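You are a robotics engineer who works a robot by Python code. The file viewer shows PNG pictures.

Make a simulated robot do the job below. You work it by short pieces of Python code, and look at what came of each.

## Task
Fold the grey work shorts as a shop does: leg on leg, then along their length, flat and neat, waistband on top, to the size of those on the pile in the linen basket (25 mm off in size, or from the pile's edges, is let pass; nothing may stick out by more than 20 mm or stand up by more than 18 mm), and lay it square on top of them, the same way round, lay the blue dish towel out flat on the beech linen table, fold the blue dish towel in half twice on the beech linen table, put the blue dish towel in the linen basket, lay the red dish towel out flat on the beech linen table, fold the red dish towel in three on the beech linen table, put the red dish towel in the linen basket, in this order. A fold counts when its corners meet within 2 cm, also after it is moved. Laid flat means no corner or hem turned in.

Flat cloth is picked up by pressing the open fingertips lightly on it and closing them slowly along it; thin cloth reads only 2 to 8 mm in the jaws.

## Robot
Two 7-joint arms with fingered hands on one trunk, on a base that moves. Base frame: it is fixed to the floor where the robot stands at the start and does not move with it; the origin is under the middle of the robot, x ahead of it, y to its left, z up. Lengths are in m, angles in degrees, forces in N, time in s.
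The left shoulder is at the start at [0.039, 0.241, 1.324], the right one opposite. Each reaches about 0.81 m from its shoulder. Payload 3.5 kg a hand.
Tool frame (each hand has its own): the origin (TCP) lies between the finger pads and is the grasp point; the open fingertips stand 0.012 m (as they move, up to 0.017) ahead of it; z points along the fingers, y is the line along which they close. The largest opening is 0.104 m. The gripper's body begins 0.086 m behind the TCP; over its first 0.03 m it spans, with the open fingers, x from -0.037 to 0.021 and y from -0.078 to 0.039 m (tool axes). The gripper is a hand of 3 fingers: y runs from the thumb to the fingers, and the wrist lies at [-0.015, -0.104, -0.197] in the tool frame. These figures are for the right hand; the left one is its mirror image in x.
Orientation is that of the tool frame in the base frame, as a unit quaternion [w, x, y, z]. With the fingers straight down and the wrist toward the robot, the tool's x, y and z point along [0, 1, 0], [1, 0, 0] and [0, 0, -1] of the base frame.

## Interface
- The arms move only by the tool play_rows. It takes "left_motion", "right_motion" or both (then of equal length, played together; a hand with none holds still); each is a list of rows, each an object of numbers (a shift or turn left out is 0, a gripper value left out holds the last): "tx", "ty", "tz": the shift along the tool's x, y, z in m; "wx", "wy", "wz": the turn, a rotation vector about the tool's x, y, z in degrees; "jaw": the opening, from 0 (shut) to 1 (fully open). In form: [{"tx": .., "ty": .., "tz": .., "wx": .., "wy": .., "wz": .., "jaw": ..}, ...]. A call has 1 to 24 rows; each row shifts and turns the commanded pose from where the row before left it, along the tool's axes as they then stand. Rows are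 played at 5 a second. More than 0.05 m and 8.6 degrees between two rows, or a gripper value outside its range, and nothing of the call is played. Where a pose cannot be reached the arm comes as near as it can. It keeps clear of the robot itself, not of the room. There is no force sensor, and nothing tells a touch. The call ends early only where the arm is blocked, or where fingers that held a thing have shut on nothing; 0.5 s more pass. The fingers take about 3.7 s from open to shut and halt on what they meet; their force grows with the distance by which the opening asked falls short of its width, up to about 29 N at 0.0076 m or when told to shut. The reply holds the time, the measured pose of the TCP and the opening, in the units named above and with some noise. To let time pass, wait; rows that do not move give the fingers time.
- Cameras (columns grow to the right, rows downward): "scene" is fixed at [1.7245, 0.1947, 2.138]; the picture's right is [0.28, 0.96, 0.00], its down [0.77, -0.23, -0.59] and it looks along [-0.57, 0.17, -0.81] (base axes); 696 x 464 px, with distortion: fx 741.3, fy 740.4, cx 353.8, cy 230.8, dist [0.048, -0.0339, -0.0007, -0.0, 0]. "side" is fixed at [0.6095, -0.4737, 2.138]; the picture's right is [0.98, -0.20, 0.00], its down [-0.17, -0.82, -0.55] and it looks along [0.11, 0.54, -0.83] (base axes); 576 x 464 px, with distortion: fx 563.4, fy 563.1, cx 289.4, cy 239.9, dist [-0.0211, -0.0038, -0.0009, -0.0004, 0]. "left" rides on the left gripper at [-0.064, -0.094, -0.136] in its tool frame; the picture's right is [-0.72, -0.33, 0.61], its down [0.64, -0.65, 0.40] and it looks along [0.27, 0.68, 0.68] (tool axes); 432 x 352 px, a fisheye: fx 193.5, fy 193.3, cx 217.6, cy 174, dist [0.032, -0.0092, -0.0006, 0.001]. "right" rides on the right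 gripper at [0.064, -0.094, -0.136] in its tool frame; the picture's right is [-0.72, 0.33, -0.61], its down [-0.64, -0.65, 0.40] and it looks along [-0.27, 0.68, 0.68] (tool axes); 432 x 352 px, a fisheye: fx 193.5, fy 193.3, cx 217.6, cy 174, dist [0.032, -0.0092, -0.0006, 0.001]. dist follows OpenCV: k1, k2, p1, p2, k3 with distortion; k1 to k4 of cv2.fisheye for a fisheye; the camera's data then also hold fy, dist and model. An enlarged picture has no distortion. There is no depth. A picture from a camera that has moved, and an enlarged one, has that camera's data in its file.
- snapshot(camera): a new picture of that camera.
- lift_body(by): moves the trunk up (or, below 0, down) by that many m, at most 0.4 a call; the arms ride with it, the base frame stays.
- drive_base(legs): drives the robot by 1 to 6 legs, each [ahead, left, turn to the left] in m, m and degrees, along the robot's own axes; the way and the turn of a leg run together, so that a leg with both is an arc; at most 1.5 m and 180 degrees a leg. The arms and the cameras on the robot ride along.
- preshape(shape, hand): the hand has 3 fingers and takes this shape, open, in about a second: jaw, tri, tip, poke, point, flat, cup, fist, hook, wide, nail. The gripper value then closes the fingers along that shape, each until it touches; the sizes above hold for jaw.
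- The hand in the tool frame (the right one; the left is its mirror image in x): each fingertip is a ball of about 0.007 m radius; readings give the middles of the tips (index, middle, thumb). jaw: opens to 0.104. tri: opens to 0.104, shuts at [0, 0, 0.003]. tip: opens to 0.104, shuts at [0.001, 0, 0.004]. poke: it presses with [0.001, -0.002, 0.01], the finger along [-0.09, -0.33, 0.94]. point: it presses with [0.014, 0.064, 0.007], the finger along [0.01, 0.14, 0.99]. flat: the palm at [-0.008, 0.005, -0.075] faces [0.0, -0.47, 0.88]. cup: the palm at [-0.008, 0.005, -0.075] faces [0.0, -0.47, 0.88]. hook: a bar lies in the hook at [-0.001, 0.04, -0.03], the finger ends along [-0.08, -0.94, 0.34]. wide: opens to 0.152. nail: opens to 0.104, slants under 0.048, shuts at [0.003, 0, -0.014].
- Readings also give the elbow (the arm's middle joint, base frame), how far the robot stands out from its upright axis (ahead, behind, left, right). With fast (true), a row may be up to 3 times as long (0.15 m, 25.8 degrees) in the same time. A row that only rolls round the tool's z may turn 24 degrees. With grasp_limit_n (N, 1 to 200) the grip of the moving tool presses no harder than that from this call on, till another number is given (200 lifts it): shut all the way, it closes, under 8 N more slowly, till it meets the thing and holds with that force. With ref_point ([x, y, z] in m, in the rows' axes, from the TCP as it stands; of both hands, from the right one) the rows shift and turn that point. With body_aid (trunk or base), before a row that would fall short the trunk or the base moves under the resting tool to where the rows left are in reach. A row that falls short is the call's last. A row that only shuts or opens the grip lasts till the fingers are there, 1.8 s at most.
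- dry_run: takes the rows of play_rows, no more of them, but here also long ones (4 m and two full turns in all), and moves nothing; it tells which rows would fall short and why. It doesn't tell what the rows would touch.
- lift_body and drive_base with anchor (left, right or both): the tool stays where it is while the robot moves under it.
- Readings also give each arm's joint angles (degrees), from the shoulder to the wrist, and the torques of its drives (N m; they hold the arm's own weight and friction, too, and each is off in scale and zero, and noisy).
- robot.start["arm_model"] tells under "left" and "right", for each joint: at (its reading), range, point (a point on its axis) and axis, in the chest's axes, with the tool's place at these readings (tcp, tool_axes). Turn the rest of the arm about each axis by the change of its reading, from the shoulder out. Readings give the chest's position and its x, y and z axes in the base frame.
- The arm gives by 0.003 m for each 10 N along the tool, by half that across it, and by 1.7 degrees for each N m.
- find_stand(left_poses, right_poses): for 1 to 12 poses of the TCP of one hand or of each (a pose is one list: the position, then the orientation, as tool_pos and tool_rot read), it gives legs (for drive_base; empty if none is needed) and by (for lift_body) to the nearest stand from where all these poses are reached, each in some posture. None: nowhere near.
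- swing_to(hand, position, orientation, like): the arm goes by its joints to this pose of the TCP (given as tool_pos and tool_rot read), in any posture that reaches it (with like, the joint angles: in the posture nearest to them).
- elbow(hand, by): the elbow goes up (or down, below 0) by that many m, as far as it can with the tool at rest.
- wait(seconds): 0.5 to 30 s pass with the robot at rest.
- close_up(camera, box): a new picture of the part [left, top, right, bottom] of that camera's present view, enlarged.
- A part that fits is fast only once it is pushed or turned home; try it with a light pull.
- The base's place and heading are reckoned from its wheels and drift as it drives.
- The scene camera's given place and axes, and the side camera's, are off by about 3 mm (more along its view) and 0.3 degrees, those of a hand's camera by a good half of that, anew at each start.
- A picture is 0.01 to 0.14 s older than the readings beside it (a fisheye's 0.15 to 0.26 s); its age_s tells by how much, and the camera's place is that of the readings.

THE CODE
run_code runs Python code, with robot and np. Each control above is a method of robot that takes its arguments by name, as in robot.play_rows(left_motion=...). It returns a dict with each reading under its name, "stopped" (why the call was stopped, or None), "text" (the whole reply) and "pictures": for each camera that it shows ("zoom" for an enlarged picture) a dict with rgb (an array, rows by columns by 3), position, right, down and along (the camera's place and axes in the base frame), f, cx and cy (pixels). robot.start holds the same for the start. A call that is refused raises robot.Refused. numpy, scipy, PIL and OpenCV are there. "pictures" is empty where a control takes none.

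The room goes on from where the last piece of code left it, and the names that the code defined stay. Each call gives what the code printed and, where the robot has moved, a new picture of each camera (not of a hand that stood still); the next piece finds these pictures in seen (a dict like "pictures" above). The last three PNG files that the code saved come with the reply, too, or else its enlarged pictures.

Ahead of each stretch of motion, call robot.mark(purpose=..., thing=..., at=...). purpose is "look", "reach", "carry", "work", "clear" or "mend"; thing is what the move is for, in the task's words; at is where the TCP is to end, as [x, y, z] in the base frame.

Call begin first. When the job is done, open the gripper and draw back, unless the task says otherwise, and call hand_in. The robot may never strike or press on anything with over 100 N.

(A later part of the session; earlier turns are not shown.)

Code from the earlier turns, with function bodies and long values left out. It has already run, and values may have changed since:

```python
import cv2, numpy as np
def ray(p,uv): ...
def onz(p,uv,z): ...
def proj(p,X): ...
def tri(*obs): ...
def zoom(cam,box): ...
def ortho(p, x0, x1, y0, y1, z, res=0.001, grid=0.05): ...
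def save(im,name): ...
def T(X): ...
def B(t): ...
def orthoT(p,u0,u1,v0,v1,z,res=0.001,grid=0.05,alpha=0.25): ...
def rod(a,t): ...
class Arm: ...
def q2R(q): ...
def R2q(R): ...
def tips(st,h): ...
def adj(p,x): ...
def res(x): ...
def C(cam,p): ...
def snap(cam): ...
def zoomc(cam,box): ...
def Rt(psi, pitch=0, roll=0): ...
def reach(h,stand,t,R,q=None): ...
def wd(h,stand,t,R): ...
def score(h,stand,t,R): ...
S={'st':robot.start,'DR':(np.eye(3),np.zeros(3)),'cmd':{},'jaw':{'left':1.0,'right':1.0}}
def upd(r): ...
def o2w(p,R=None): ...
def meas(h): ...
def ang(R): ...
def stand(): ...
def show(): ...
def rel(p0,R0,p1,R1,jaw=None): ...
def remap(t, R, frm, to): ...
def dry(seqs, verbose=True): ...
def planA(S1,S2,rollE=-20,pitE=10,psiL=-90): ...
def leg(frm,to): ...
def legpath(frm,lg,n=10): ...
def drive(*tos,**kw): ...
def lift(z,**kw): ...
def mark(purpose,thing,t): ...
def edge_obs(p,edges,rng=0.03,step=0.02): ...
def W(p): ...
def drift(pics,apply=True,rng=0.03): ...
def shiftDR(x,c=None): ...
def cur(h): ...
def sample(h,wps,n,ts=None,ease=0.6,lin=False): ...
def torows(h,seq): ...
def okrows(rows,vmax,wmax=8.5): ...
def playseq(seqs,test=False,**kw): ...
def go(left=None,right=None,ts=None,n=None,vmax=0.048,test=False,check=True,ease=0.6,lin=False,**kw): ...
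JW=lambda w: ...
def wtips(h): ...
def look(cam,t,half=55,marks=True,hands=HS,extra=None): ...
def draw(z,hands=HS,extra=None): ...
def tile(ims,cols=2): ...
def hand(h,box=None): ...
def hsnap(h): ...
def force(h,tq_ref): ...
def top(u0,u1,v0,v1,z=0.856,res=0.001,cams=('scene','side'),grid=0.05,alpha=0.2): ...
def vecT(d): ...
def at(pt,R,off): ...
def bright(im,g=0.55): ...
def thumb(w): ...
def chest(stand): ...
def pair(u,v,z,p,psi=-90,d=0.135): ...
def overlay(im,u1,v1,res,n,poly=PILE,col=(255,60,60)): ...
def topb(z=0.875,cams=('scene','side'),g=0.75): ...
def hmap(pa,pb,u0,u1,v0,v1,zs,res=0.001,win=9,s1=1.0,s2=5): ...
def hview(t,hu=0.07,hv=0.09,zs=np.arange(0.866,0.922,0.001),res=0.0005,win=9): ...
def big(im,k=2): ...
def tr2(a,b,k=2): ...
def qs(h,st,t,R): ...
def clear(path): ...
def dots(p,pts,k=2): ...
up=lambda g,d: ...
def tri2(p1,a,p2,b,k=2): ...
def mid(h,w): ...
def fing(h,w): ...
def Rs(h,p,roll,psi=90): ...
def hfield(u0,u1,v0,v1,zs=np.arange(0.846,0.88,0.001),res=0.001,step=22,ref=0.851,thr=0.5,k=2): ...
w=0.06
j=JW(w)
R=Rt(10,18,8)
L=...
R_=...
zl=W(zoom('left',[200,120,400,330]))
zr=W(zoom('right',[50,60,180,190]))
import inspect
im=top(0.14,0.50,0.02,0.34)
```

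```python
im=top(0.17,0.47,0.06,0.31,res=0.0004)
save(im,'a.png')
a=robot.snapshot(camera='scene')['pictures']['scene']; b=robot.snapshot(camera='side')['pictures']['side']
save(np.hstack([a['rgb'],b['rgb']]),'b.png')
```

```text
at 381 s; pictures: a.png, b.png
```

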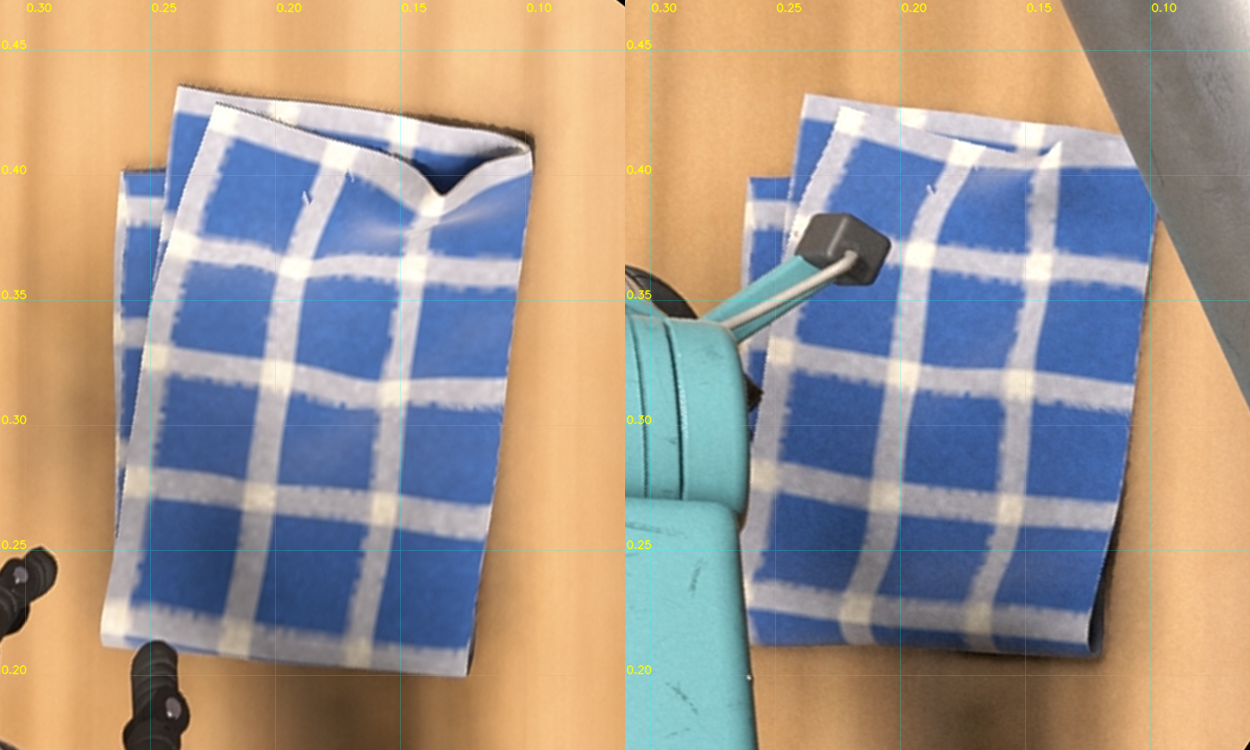

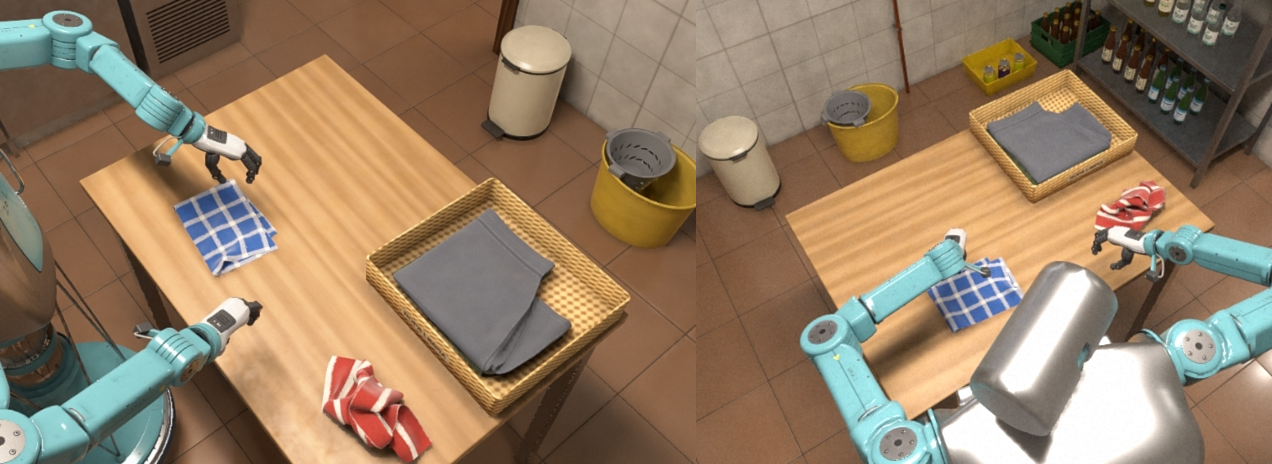

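```python
t=(0.41,0.235,0.855)
ia=look('scene',t,half=30); ib=look('side',t,half=26)
pa,pb=S['zscene'],S['zside']
print(ia.shape,ib.shape)
save(tile([ia,ib]),'a.png')
il=hsnap('left'); ir=hsnap('right')
save(np.hstack([big(il['rgb']),big(ir['rgb'])]),'b.png')
r=hfield(0.19,0.45,0.08,0.28)
print(type(r))
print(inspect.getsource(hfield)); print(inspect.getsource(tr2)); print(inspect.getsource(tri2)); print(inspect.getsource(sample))
```

```text
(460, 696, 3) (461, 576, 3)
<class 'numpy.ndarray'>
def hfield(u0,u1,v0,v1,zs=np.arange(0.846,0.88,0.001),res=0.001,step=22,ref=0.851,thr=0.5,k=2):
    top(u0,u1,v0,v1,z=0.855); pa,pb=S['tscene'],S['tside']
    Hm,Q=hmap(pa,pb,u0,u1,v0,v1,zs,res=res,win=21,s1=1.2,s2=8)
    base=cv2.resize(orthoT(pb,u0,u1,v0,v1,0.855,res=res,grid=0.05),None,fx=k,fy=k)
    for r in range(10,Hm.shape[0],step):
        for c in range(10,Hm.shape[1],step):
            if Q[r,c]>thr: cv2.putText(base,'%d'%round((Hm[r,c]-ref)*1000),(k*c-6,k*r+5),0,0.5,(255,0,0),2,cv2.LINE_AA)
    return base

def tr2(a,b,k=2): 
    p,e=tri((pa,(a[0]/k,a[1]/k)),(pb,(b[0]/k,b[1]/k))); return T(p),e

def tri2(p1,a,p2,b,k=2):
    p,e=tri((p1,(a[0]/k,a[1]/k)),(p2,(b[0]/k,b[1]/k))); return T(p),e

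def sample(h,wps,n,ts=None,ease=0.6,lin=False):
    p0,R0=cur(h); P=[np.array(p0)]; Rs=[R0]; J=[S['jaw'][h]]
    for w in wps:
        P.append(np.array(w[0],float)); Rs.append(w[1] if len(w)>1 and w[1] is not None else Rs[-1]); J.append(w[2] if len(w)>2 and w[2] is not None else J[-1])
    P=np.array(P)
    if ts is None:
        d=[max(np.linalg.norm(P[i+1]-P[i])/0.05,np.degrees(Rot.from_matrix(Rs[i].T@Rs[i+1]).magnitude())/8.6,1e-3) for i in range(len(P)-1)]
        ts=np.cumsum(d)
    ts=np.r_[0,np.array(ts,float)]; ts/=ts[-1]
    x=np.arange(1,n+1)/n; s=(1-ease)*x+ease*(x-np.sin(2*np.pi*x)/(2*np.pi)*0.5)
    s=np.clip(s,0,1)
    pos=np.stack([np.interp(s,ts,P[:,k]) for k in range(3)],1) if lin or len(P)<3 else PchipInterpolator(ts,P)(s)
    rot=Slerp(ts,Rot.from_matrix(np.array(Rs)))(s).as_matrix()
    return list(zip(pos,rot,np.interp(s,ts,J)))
at 381 s; pictures: a.png, b.png
```

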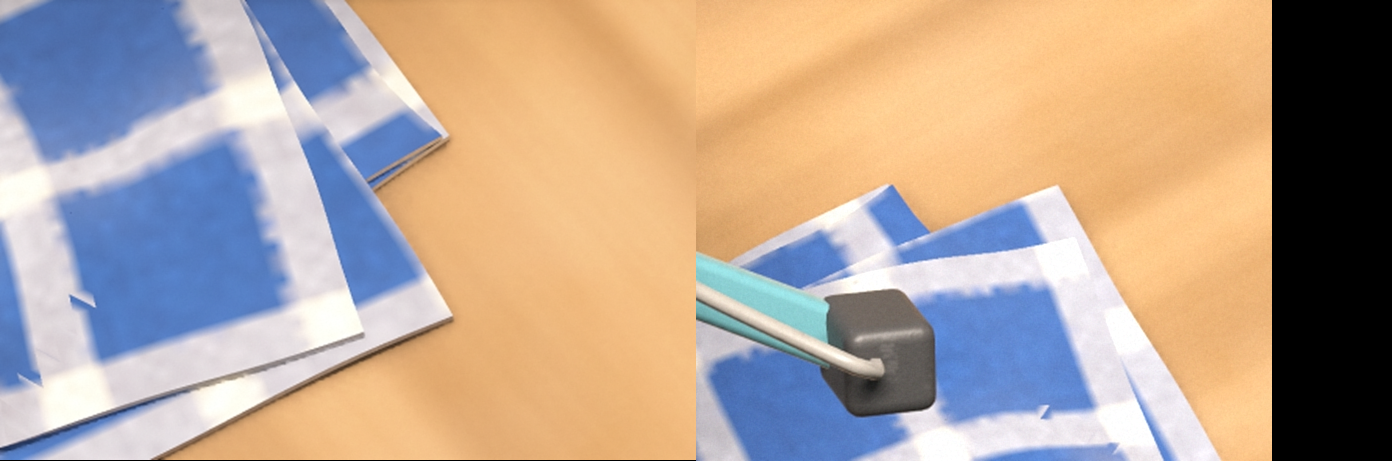

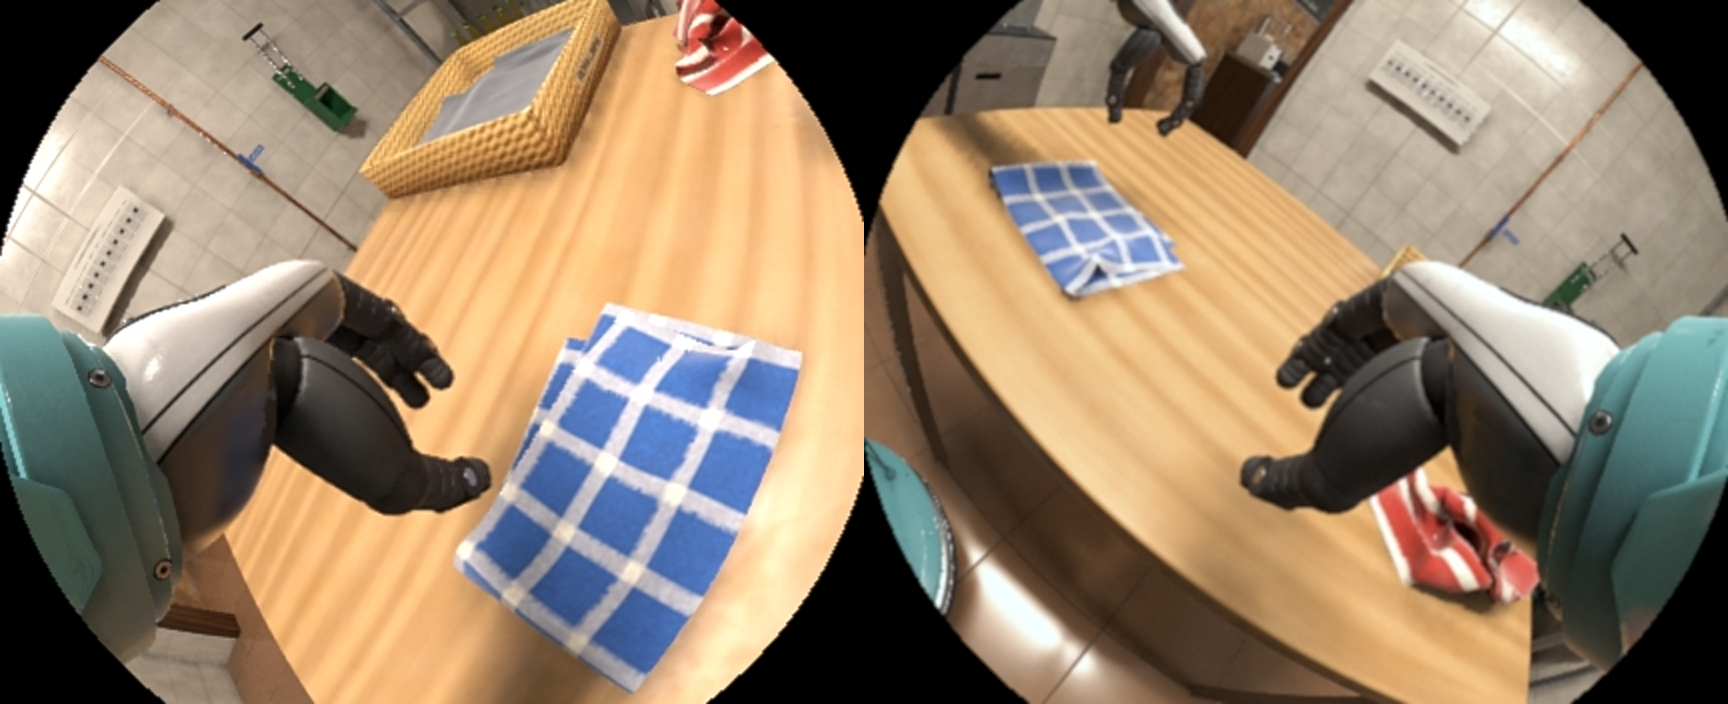

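```python
for nm,a_,b_ in (('L2',(452,318),(362,186)),('L1',(363,334),(380,238)),('L3',(445,137),(195,185))):
    print(nm,tr2(a_,b_,k=1))
save(r,'a.png')
t=(0.40,0.16,0.858)
ia=look('scene',t,half=36); ib=look('side',t,half=30)
save(tile([ia,ib]),'b.png')
print(S['cmd'],S['jaw'])
```

```text
L2 (array([0.4342, 0.2397, 0.8521]), [0.0003, 0.0003])
L1 (array([0.4285, 0.2239, 0.8546]), [0.0004, 0.0004])
L3 (array([0.4001, 0.2618, 0.8531]), [0.0005, 0.0005])
{'left': (array([0.3 , 0.24, 0.96]), array([[-0.974 ,  0.2261,  0.0158],
       [ 0.2267,  0.9716,  0.0679],
       [-0.    ,  0.0698, -0.9976]])), 'right': (array([0.6  , 0.04 , 0.965]), array([[-0.817 , -0.5169, -0.2556],
       [-0.5511,  0.8304,  0.0821],
       [ 0.1699,  0.2079, -0.9633]]))} {'left': 0.3857280617164899, 'right': 0.3857280617164899}
at 381 s; pictures: a.png, b.png
```

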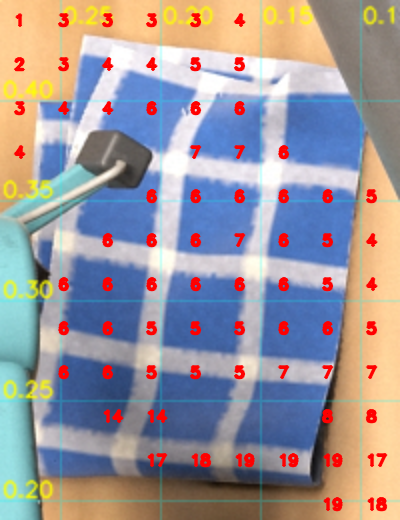

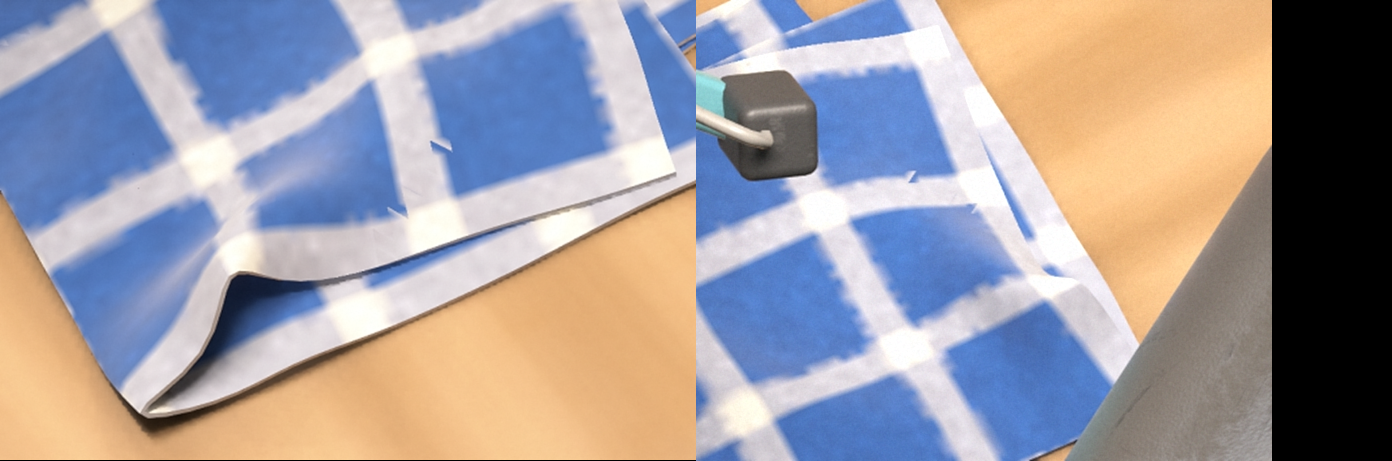

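```python
w=0.04
R=Rt(108,12,8)
P=lambda u,v,z,R=R,w=w:(at((u,v,z),R,thumb(w))[0],R,JW(w))
for pt in ((0.429,0.234,0.857),(0.406,0.257,0.857)): print(qs('right',stand(),*P(*pt)[:2]))
mark('mend','blue dish towel',P(0.406,0.257,0.857)[0])
go(right=[P(0.45,0.215,0.90),P(0.429,0.234,0.868)])
show(); print(T(wtips('right')))
ia=look('scene',(0.425,0.235,0.857),half=30); ib=look('side',(0.425,0.235,0.857),half=26)
save(tile([ia,ib]),'a.png')
save(hand('right'),'b.png')
```

```text
([36, 20, -33, 78, 46, -48, -9], 0.0003, 0.489)
([40, 15, -33, 71, 44, -47, -9], 0.0003, 0.506)
dry: 8 rows ok
t 383.1 stand [ 0.1787 -0.2836 76.8708  1.2652]
  left [0.3008 0.239  0.961 ] [54.7  4.  -0.1] w 0.0406 elbow [-0.0553  0.1035  1.157 ] q [72.9, 19.6, -82.9, 93.7, 35.8, -65.8, 57.6]
  right [0.4209 0.2588 0.8766] [107.9  11.9   8.1] w 0.0394 elbow [ 0.6253 -0.0756  1.181 ] q [78.6, 34.4, -107.6, 78.9, 49.8, -14.4, 46.8]
[[0.4056 0.2822 0.8788]
 [0.422  0.2885 0.8772]
 [0.4282 0.234  0.8684]]
at 383 s; pictures: scene, right, side, a.png, b.png
```

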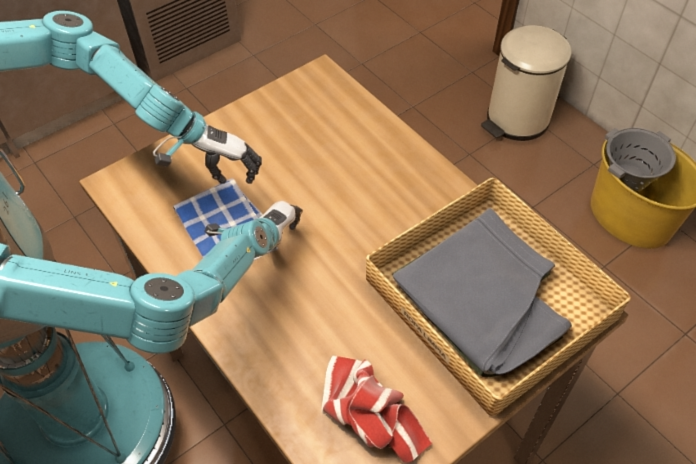

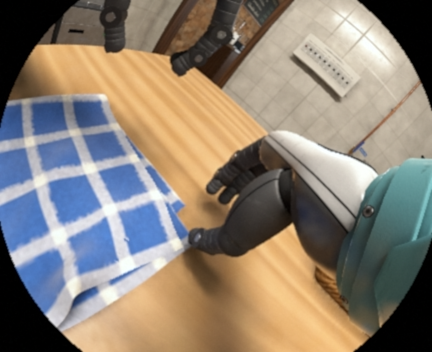

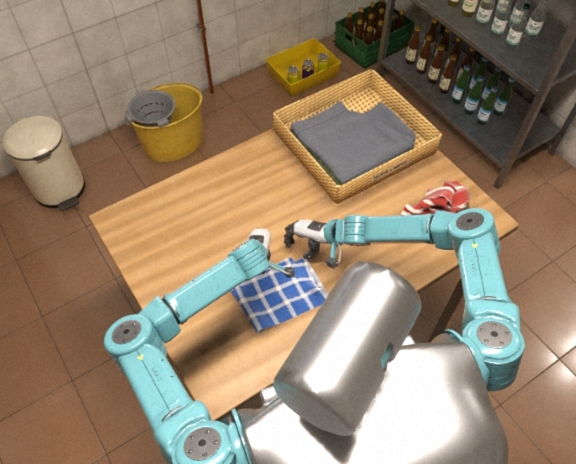

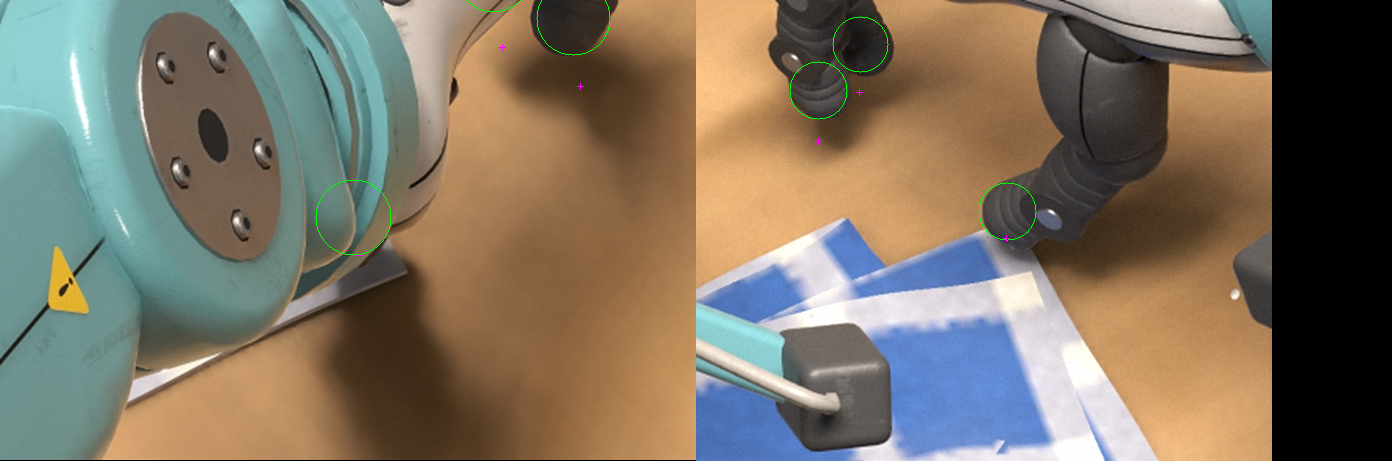

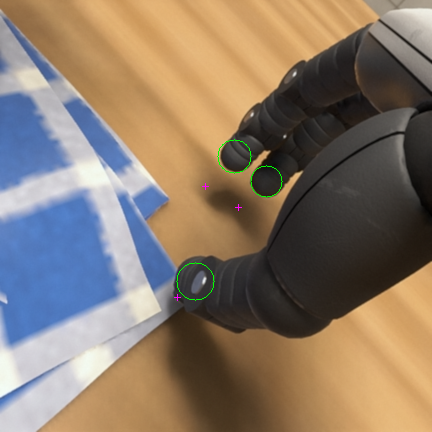

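```python
go(right=[P(0.429,0.2345,0.857),P(0.429,0.2345,0.857),P(0.4065,0.258,0.857),P(0.4065,0.258,0.857)],ts=[2,3,8,9],n=9,lin=True,ease=0)
show(); print(T(wtips('right')))
ib=look('side',(0.37,0.20,0.857),half=45)
save(ib,'a.png')
save(np.hstack([big(hsnap('left')['rgb']),big(hsnap('right')['rgb'])]),'b.png')
```

```text
dry: 9 rows ok
t 385.1 stand [ 0.1787 -0.2836 76.8708  1.2655]
  left [0.3008 0.2385 0.961 ] [54.7  4.  -0.1] w 0.0406 elbow [-0.0553  0.1035  1.157 ] q [72.9, 19.6, -82.9, 93.6, 35.8, -65.7, 57.6]
  right [0.3992 0.282  0.8686] [108.   11.8   7.9] w 0.0398 elbow [ 0.5951 -0.0514  1.181 ] q [80.0, 27.0, -111.8, 70.8, 53.1, -11.6, 48.0]
[[0.3839 0.3053 0.8708]
 [0.4003 0.3116 0.8692]
 [0.4076 0.256  0.8602]]
at 385 s; pictures: scene, right, side, a.png, b.png
```

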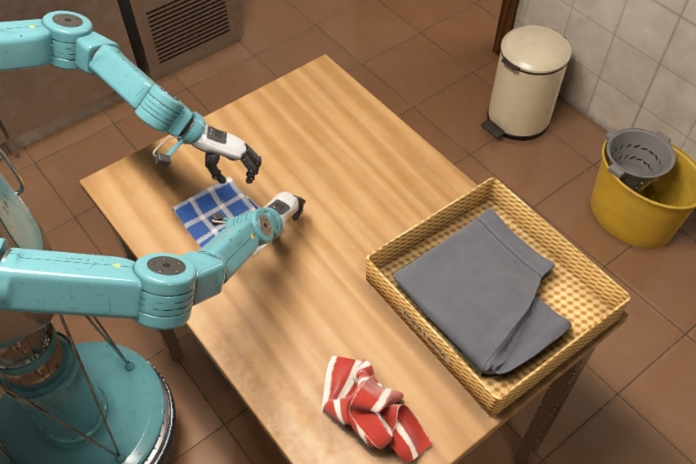

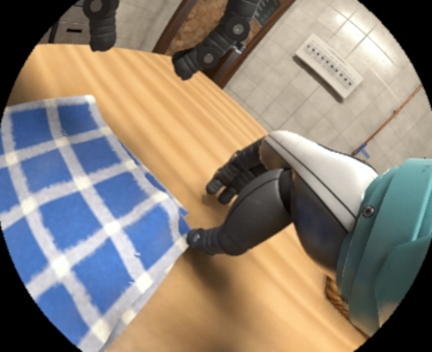

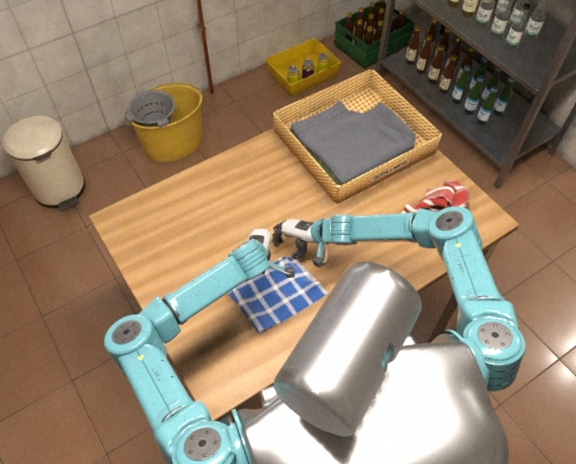

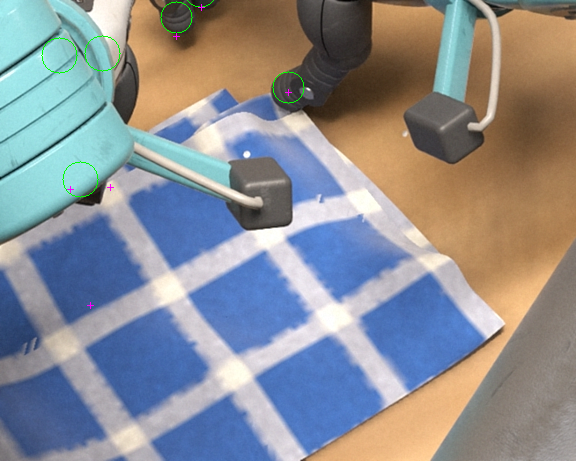

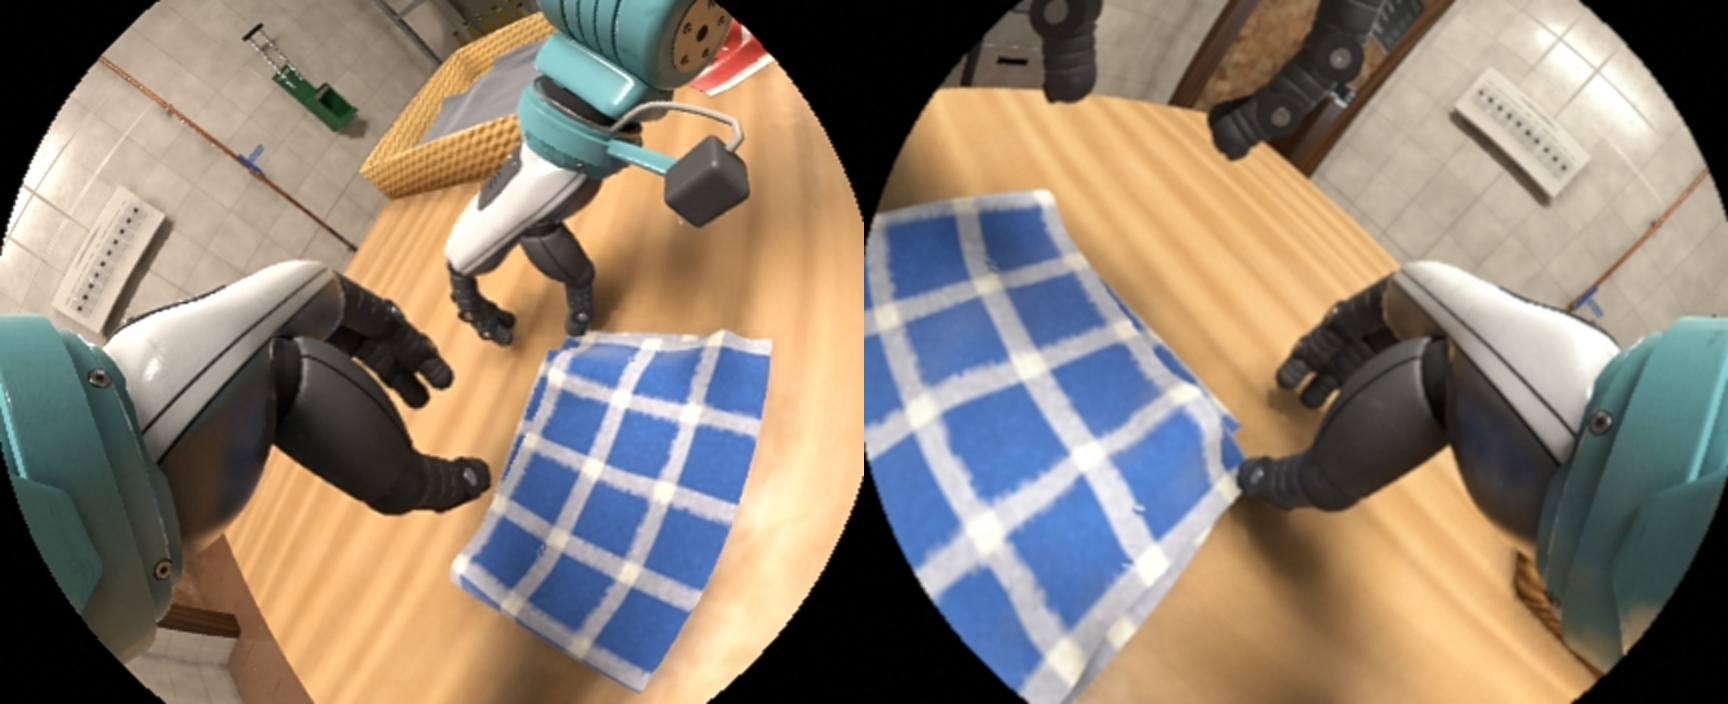

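```python
im=top(0.17,0.47,0.06,0.31,res=0.0004,cams=('side','left'))
save(im,'a.png')
zl=W(zoom('left',[250,140,340,210])); zr=W(zoom('right',[120,160,230,280]))
save(tile([big(draw(zl,('right',))),big(draw(zr,('right',)))]),'b.png')
```

```text
at 385 s; pictures: a.png, b.png
```

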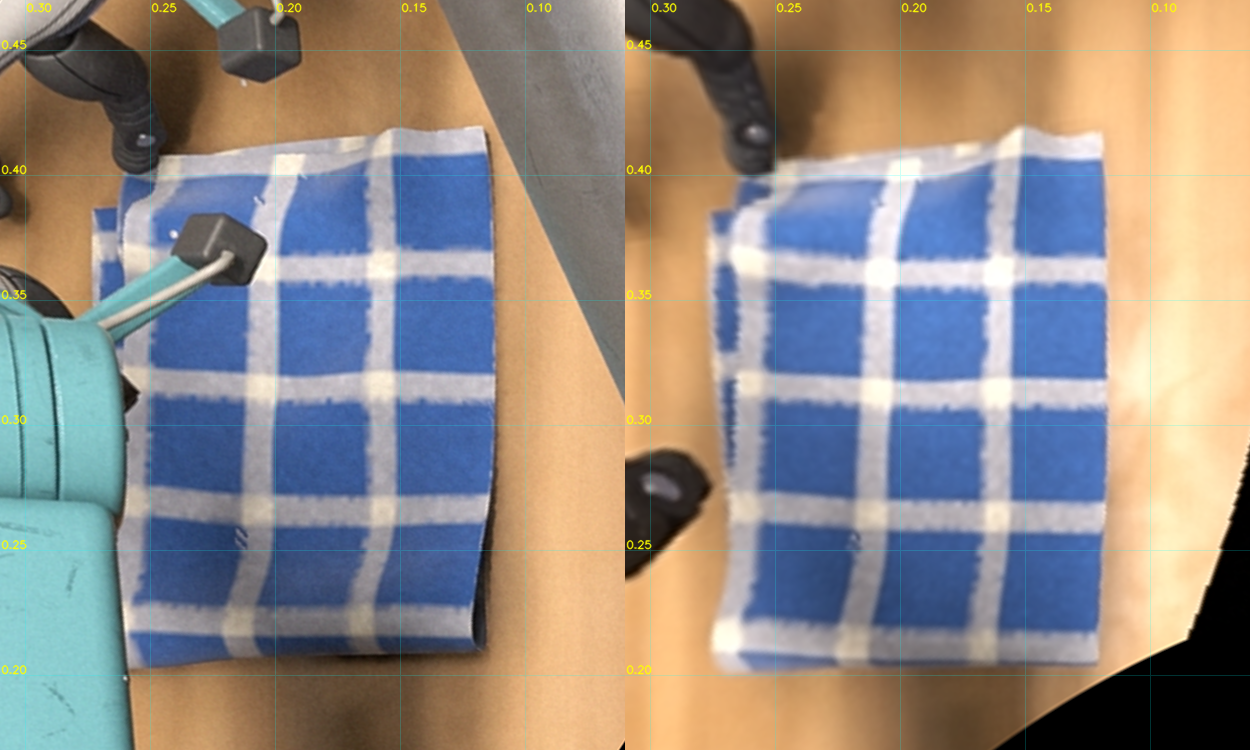

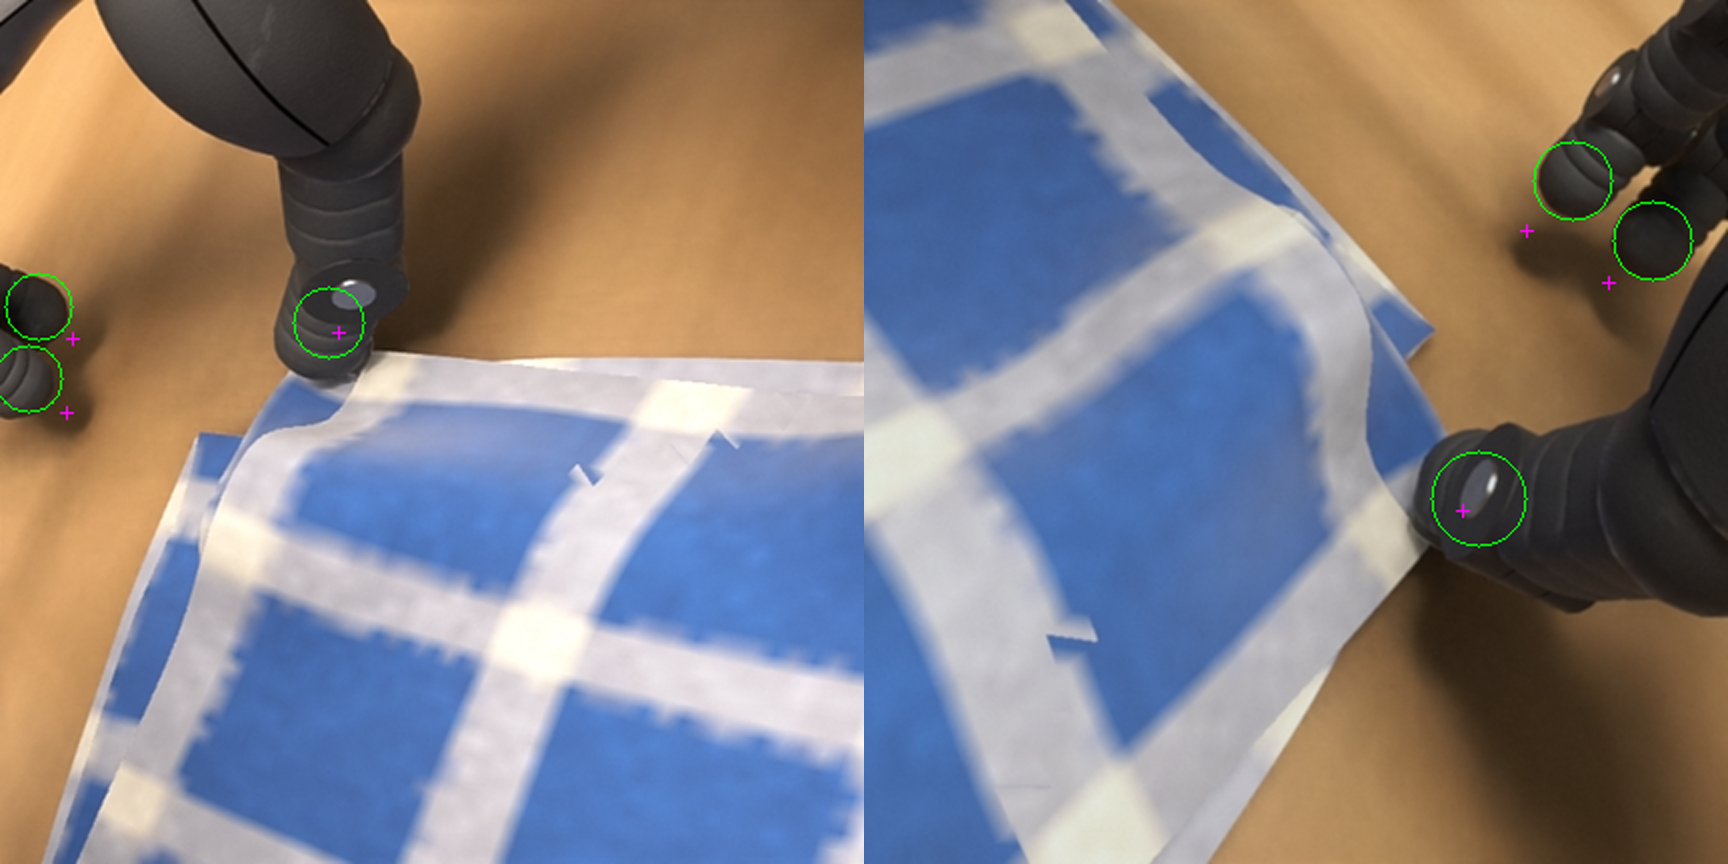

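```python
ia=look('scene',(0.23,0.14,0.86),half=30); ib=look('side',(0.23,0.14,0.86),half=26)
pa,pb=S['zscene'],S['zside']
zl=W(zoom('left',[215,255,335,352])); zr=W(zoom('right',[0,80,130,190]))
save(tile([ia,ib]),'a.png')
save(tile([big(zl['rgb']),big(zr['rgb'])]),'b.png')
```

```text
at 385 s; pictures: a.png, b.png
```

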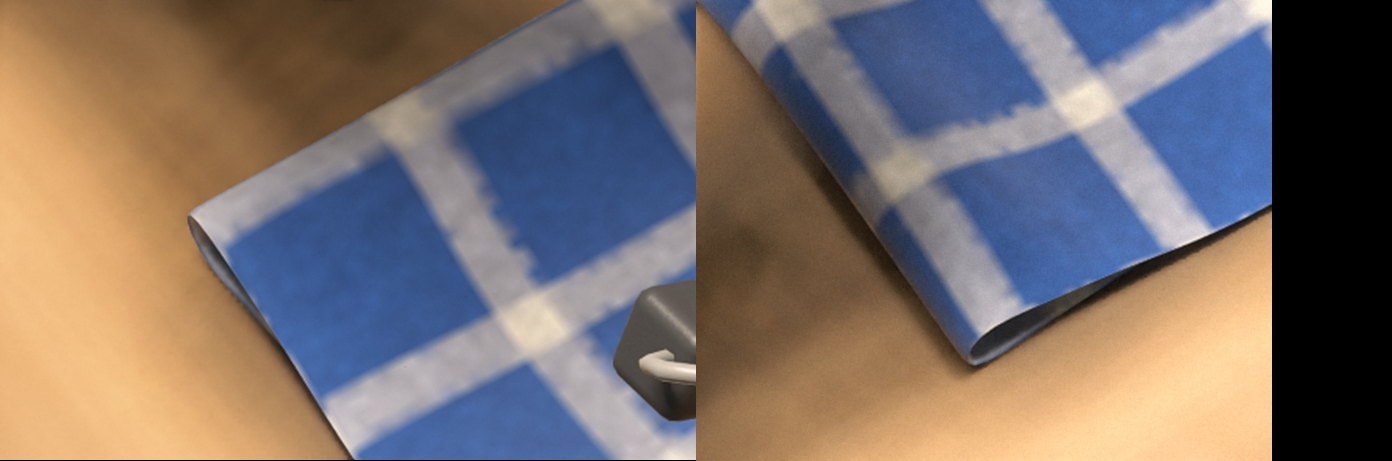

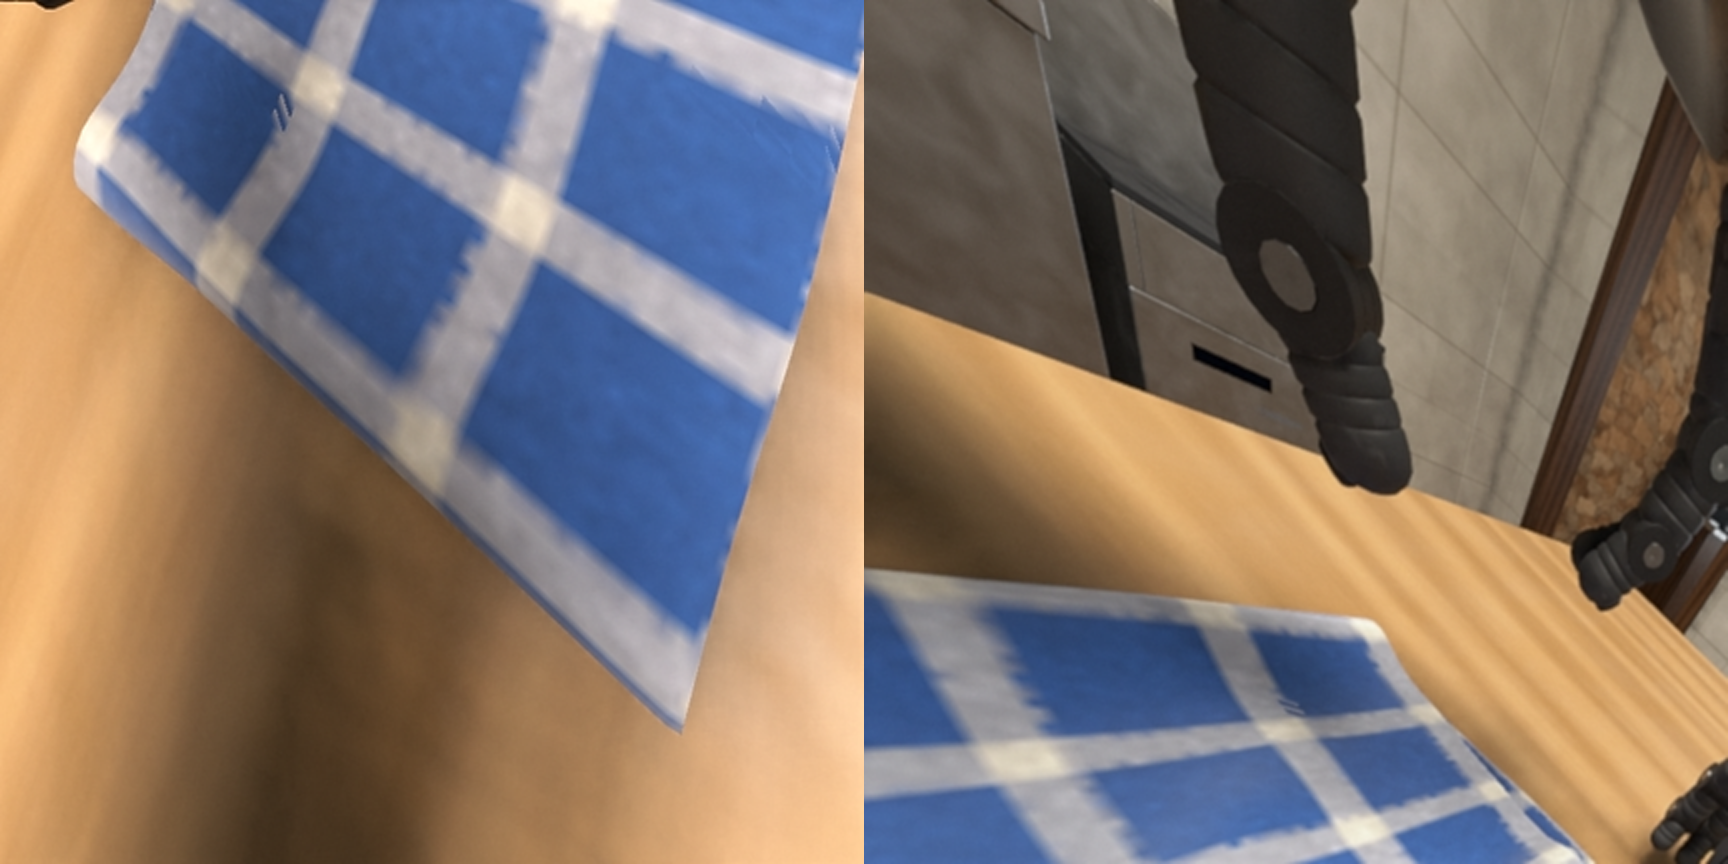

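```python
wl=0.075
RL=Rt(85,0,0)
offL=(np.array(thumb(wl))+np.array(mid('left',wl)))/2
PL=lambda u,z,v=0.197:(at((u,v,z),RL,offL)[0],RL,JW(wl))
print(qs('left',stand(),*PL(0.2,0.8625)[:2]))
mark('mend','blue dish towel',PL(0.198,0.8625)[0])
go(left=[(np.array([0.275,0.21,0.925]),Rt(70,2,0),JW(0.06)),PL(0.24,0.885)],right=[P(0.4075,0.257,0.872),P(0.425,0.245,0.89)])
show(); print(T(wtips('left')))
im=top(0.17,0.47,0.06,0.31,res=0.0005,cams=('scene','side','right'))
save(im,'a.png')
```

```text
([14, -7, -24, 103, -22, -82, 29], 0.0, 0.405)
dry: 5 rows ok
t 386.6 stand [ 0.1787 -0.2836 76.8708  1.2654]
  left [0.2462 0.195  0.8892] [84.7  0.2 -0.3] w 0.0733 elbow [-0.058   0.0782  1.105 ] q [61.8, 19.0, -84.8, 99.4, 21.1, -87.3, 88.1]
  right [0.4175 0.2699 0.8985] [107.9  12.    8. ] w 0.039 elbow [ 0.621  -0.0659  1.202 ] q [83.7, 33.1, -111.6, 79.0, 53.7, -14.1, 47.5]
[[0.2559 0.2383 0.8847]
 [0.2388 0.2408 0.8857]
 [0.2417 0.1503 0.8867]]
at 387 s; pictures: scene, right, left, side, a.png
```

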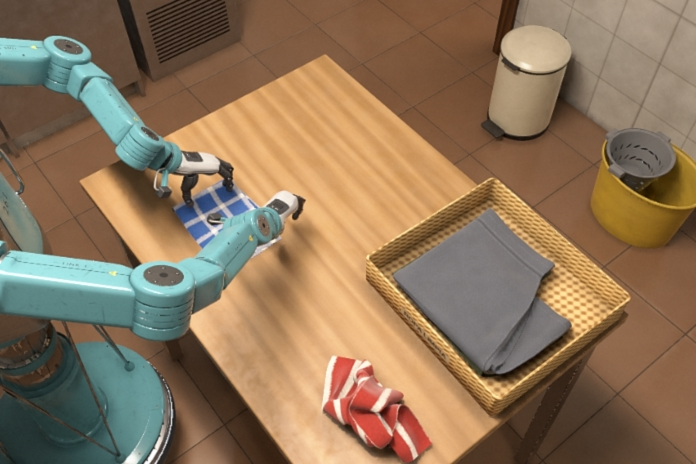

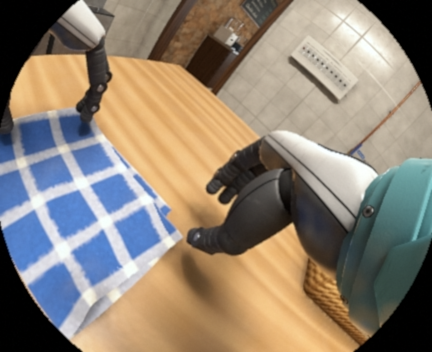

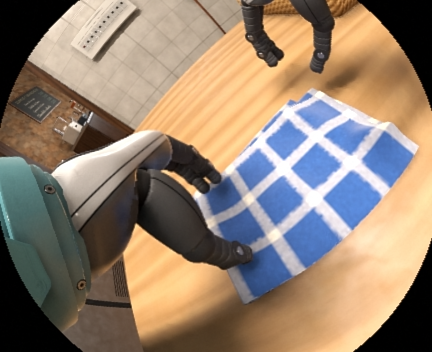

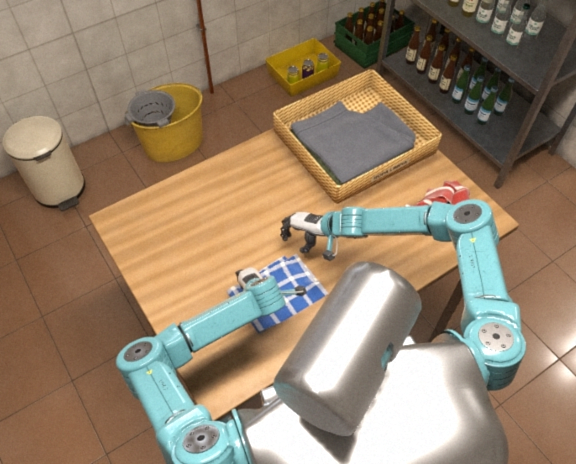

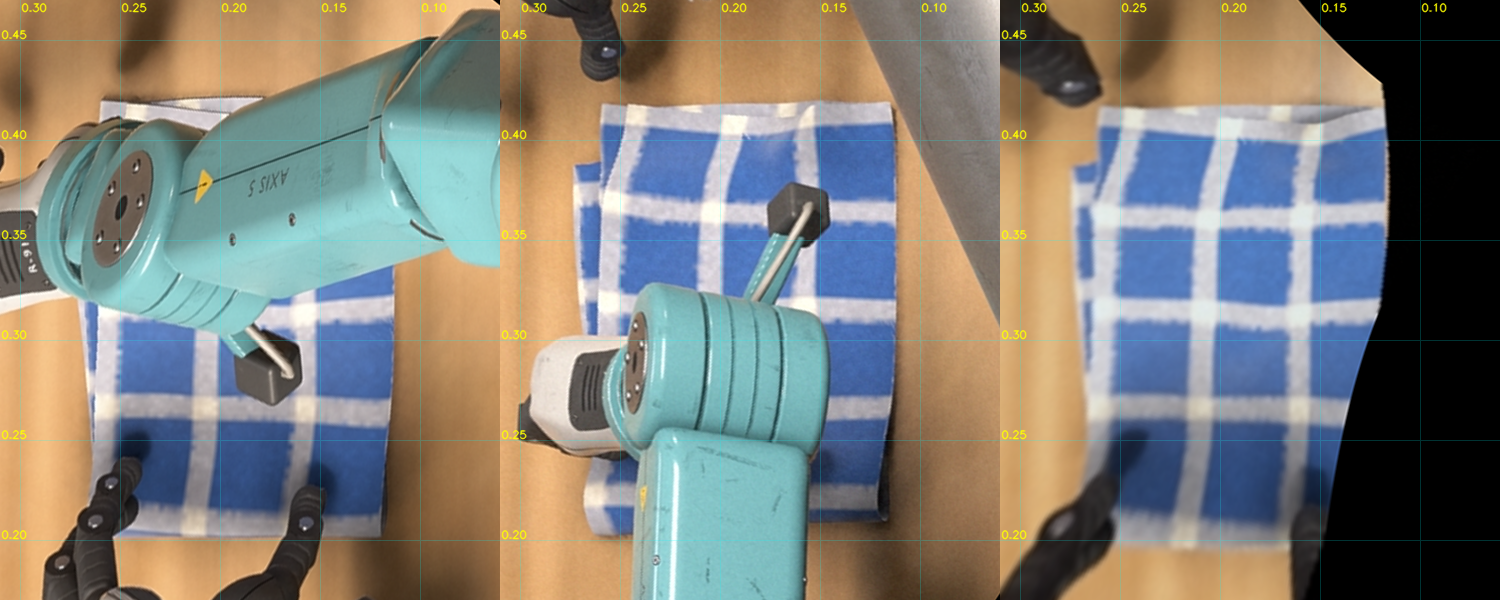

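```python
mark('work','blue dish towel',PL(0.199,0.8625)[0])
go(left=[PL(0.229,0.8755),PL(0.213,0.869),PL(0.2005,0.8635),PL(0.1995,0.862),PL(0.1995,0.862)],ts=[2,4.5,7,8,9],n=9,lin=True,ease=0)
show(); print(T(wtips('left')))
im=top(0.15,0.45,0.06,0.31,res=0.0005,cams=('scene','side','right'))
save(im,'a.png')
ia=look('scene',(0.21,0.19,0.86),half=42); zl=W(zoom('left',[160,150,330,330]))
save(tile([ia,big(zl['rgb'],1.3)]),'b.png')
```

```text
dry: 9 rows ok
t 388.8 stand [ 0.1787 -0.2836 76.8708  1.2654]
  left [0.2066 0.1957 0.8674] [85.1  0.4 -0.2] w 0.0745 elbow [-0.0946  0.0687  1.098 ] q [58.7, 25.7, -85.4, 103.0, 18.3, -84.0, 88.5]
  right [0.4176 0.2699 0.8984] [107.9  12.    8. ] w 0.039 elbow [ 0.621  -0.0659  1.202 ] q [83.8, 33.0, -111.7, 78.9, 53.8, -14.1, 47.5]
[[0.216  0.2391 0.8631]
 [0.1995 0.2403 0.8639]
 [0.2032 0.15   0.8638]]
at 389 s; pictures: scene, left, side, a.png, b.png
```

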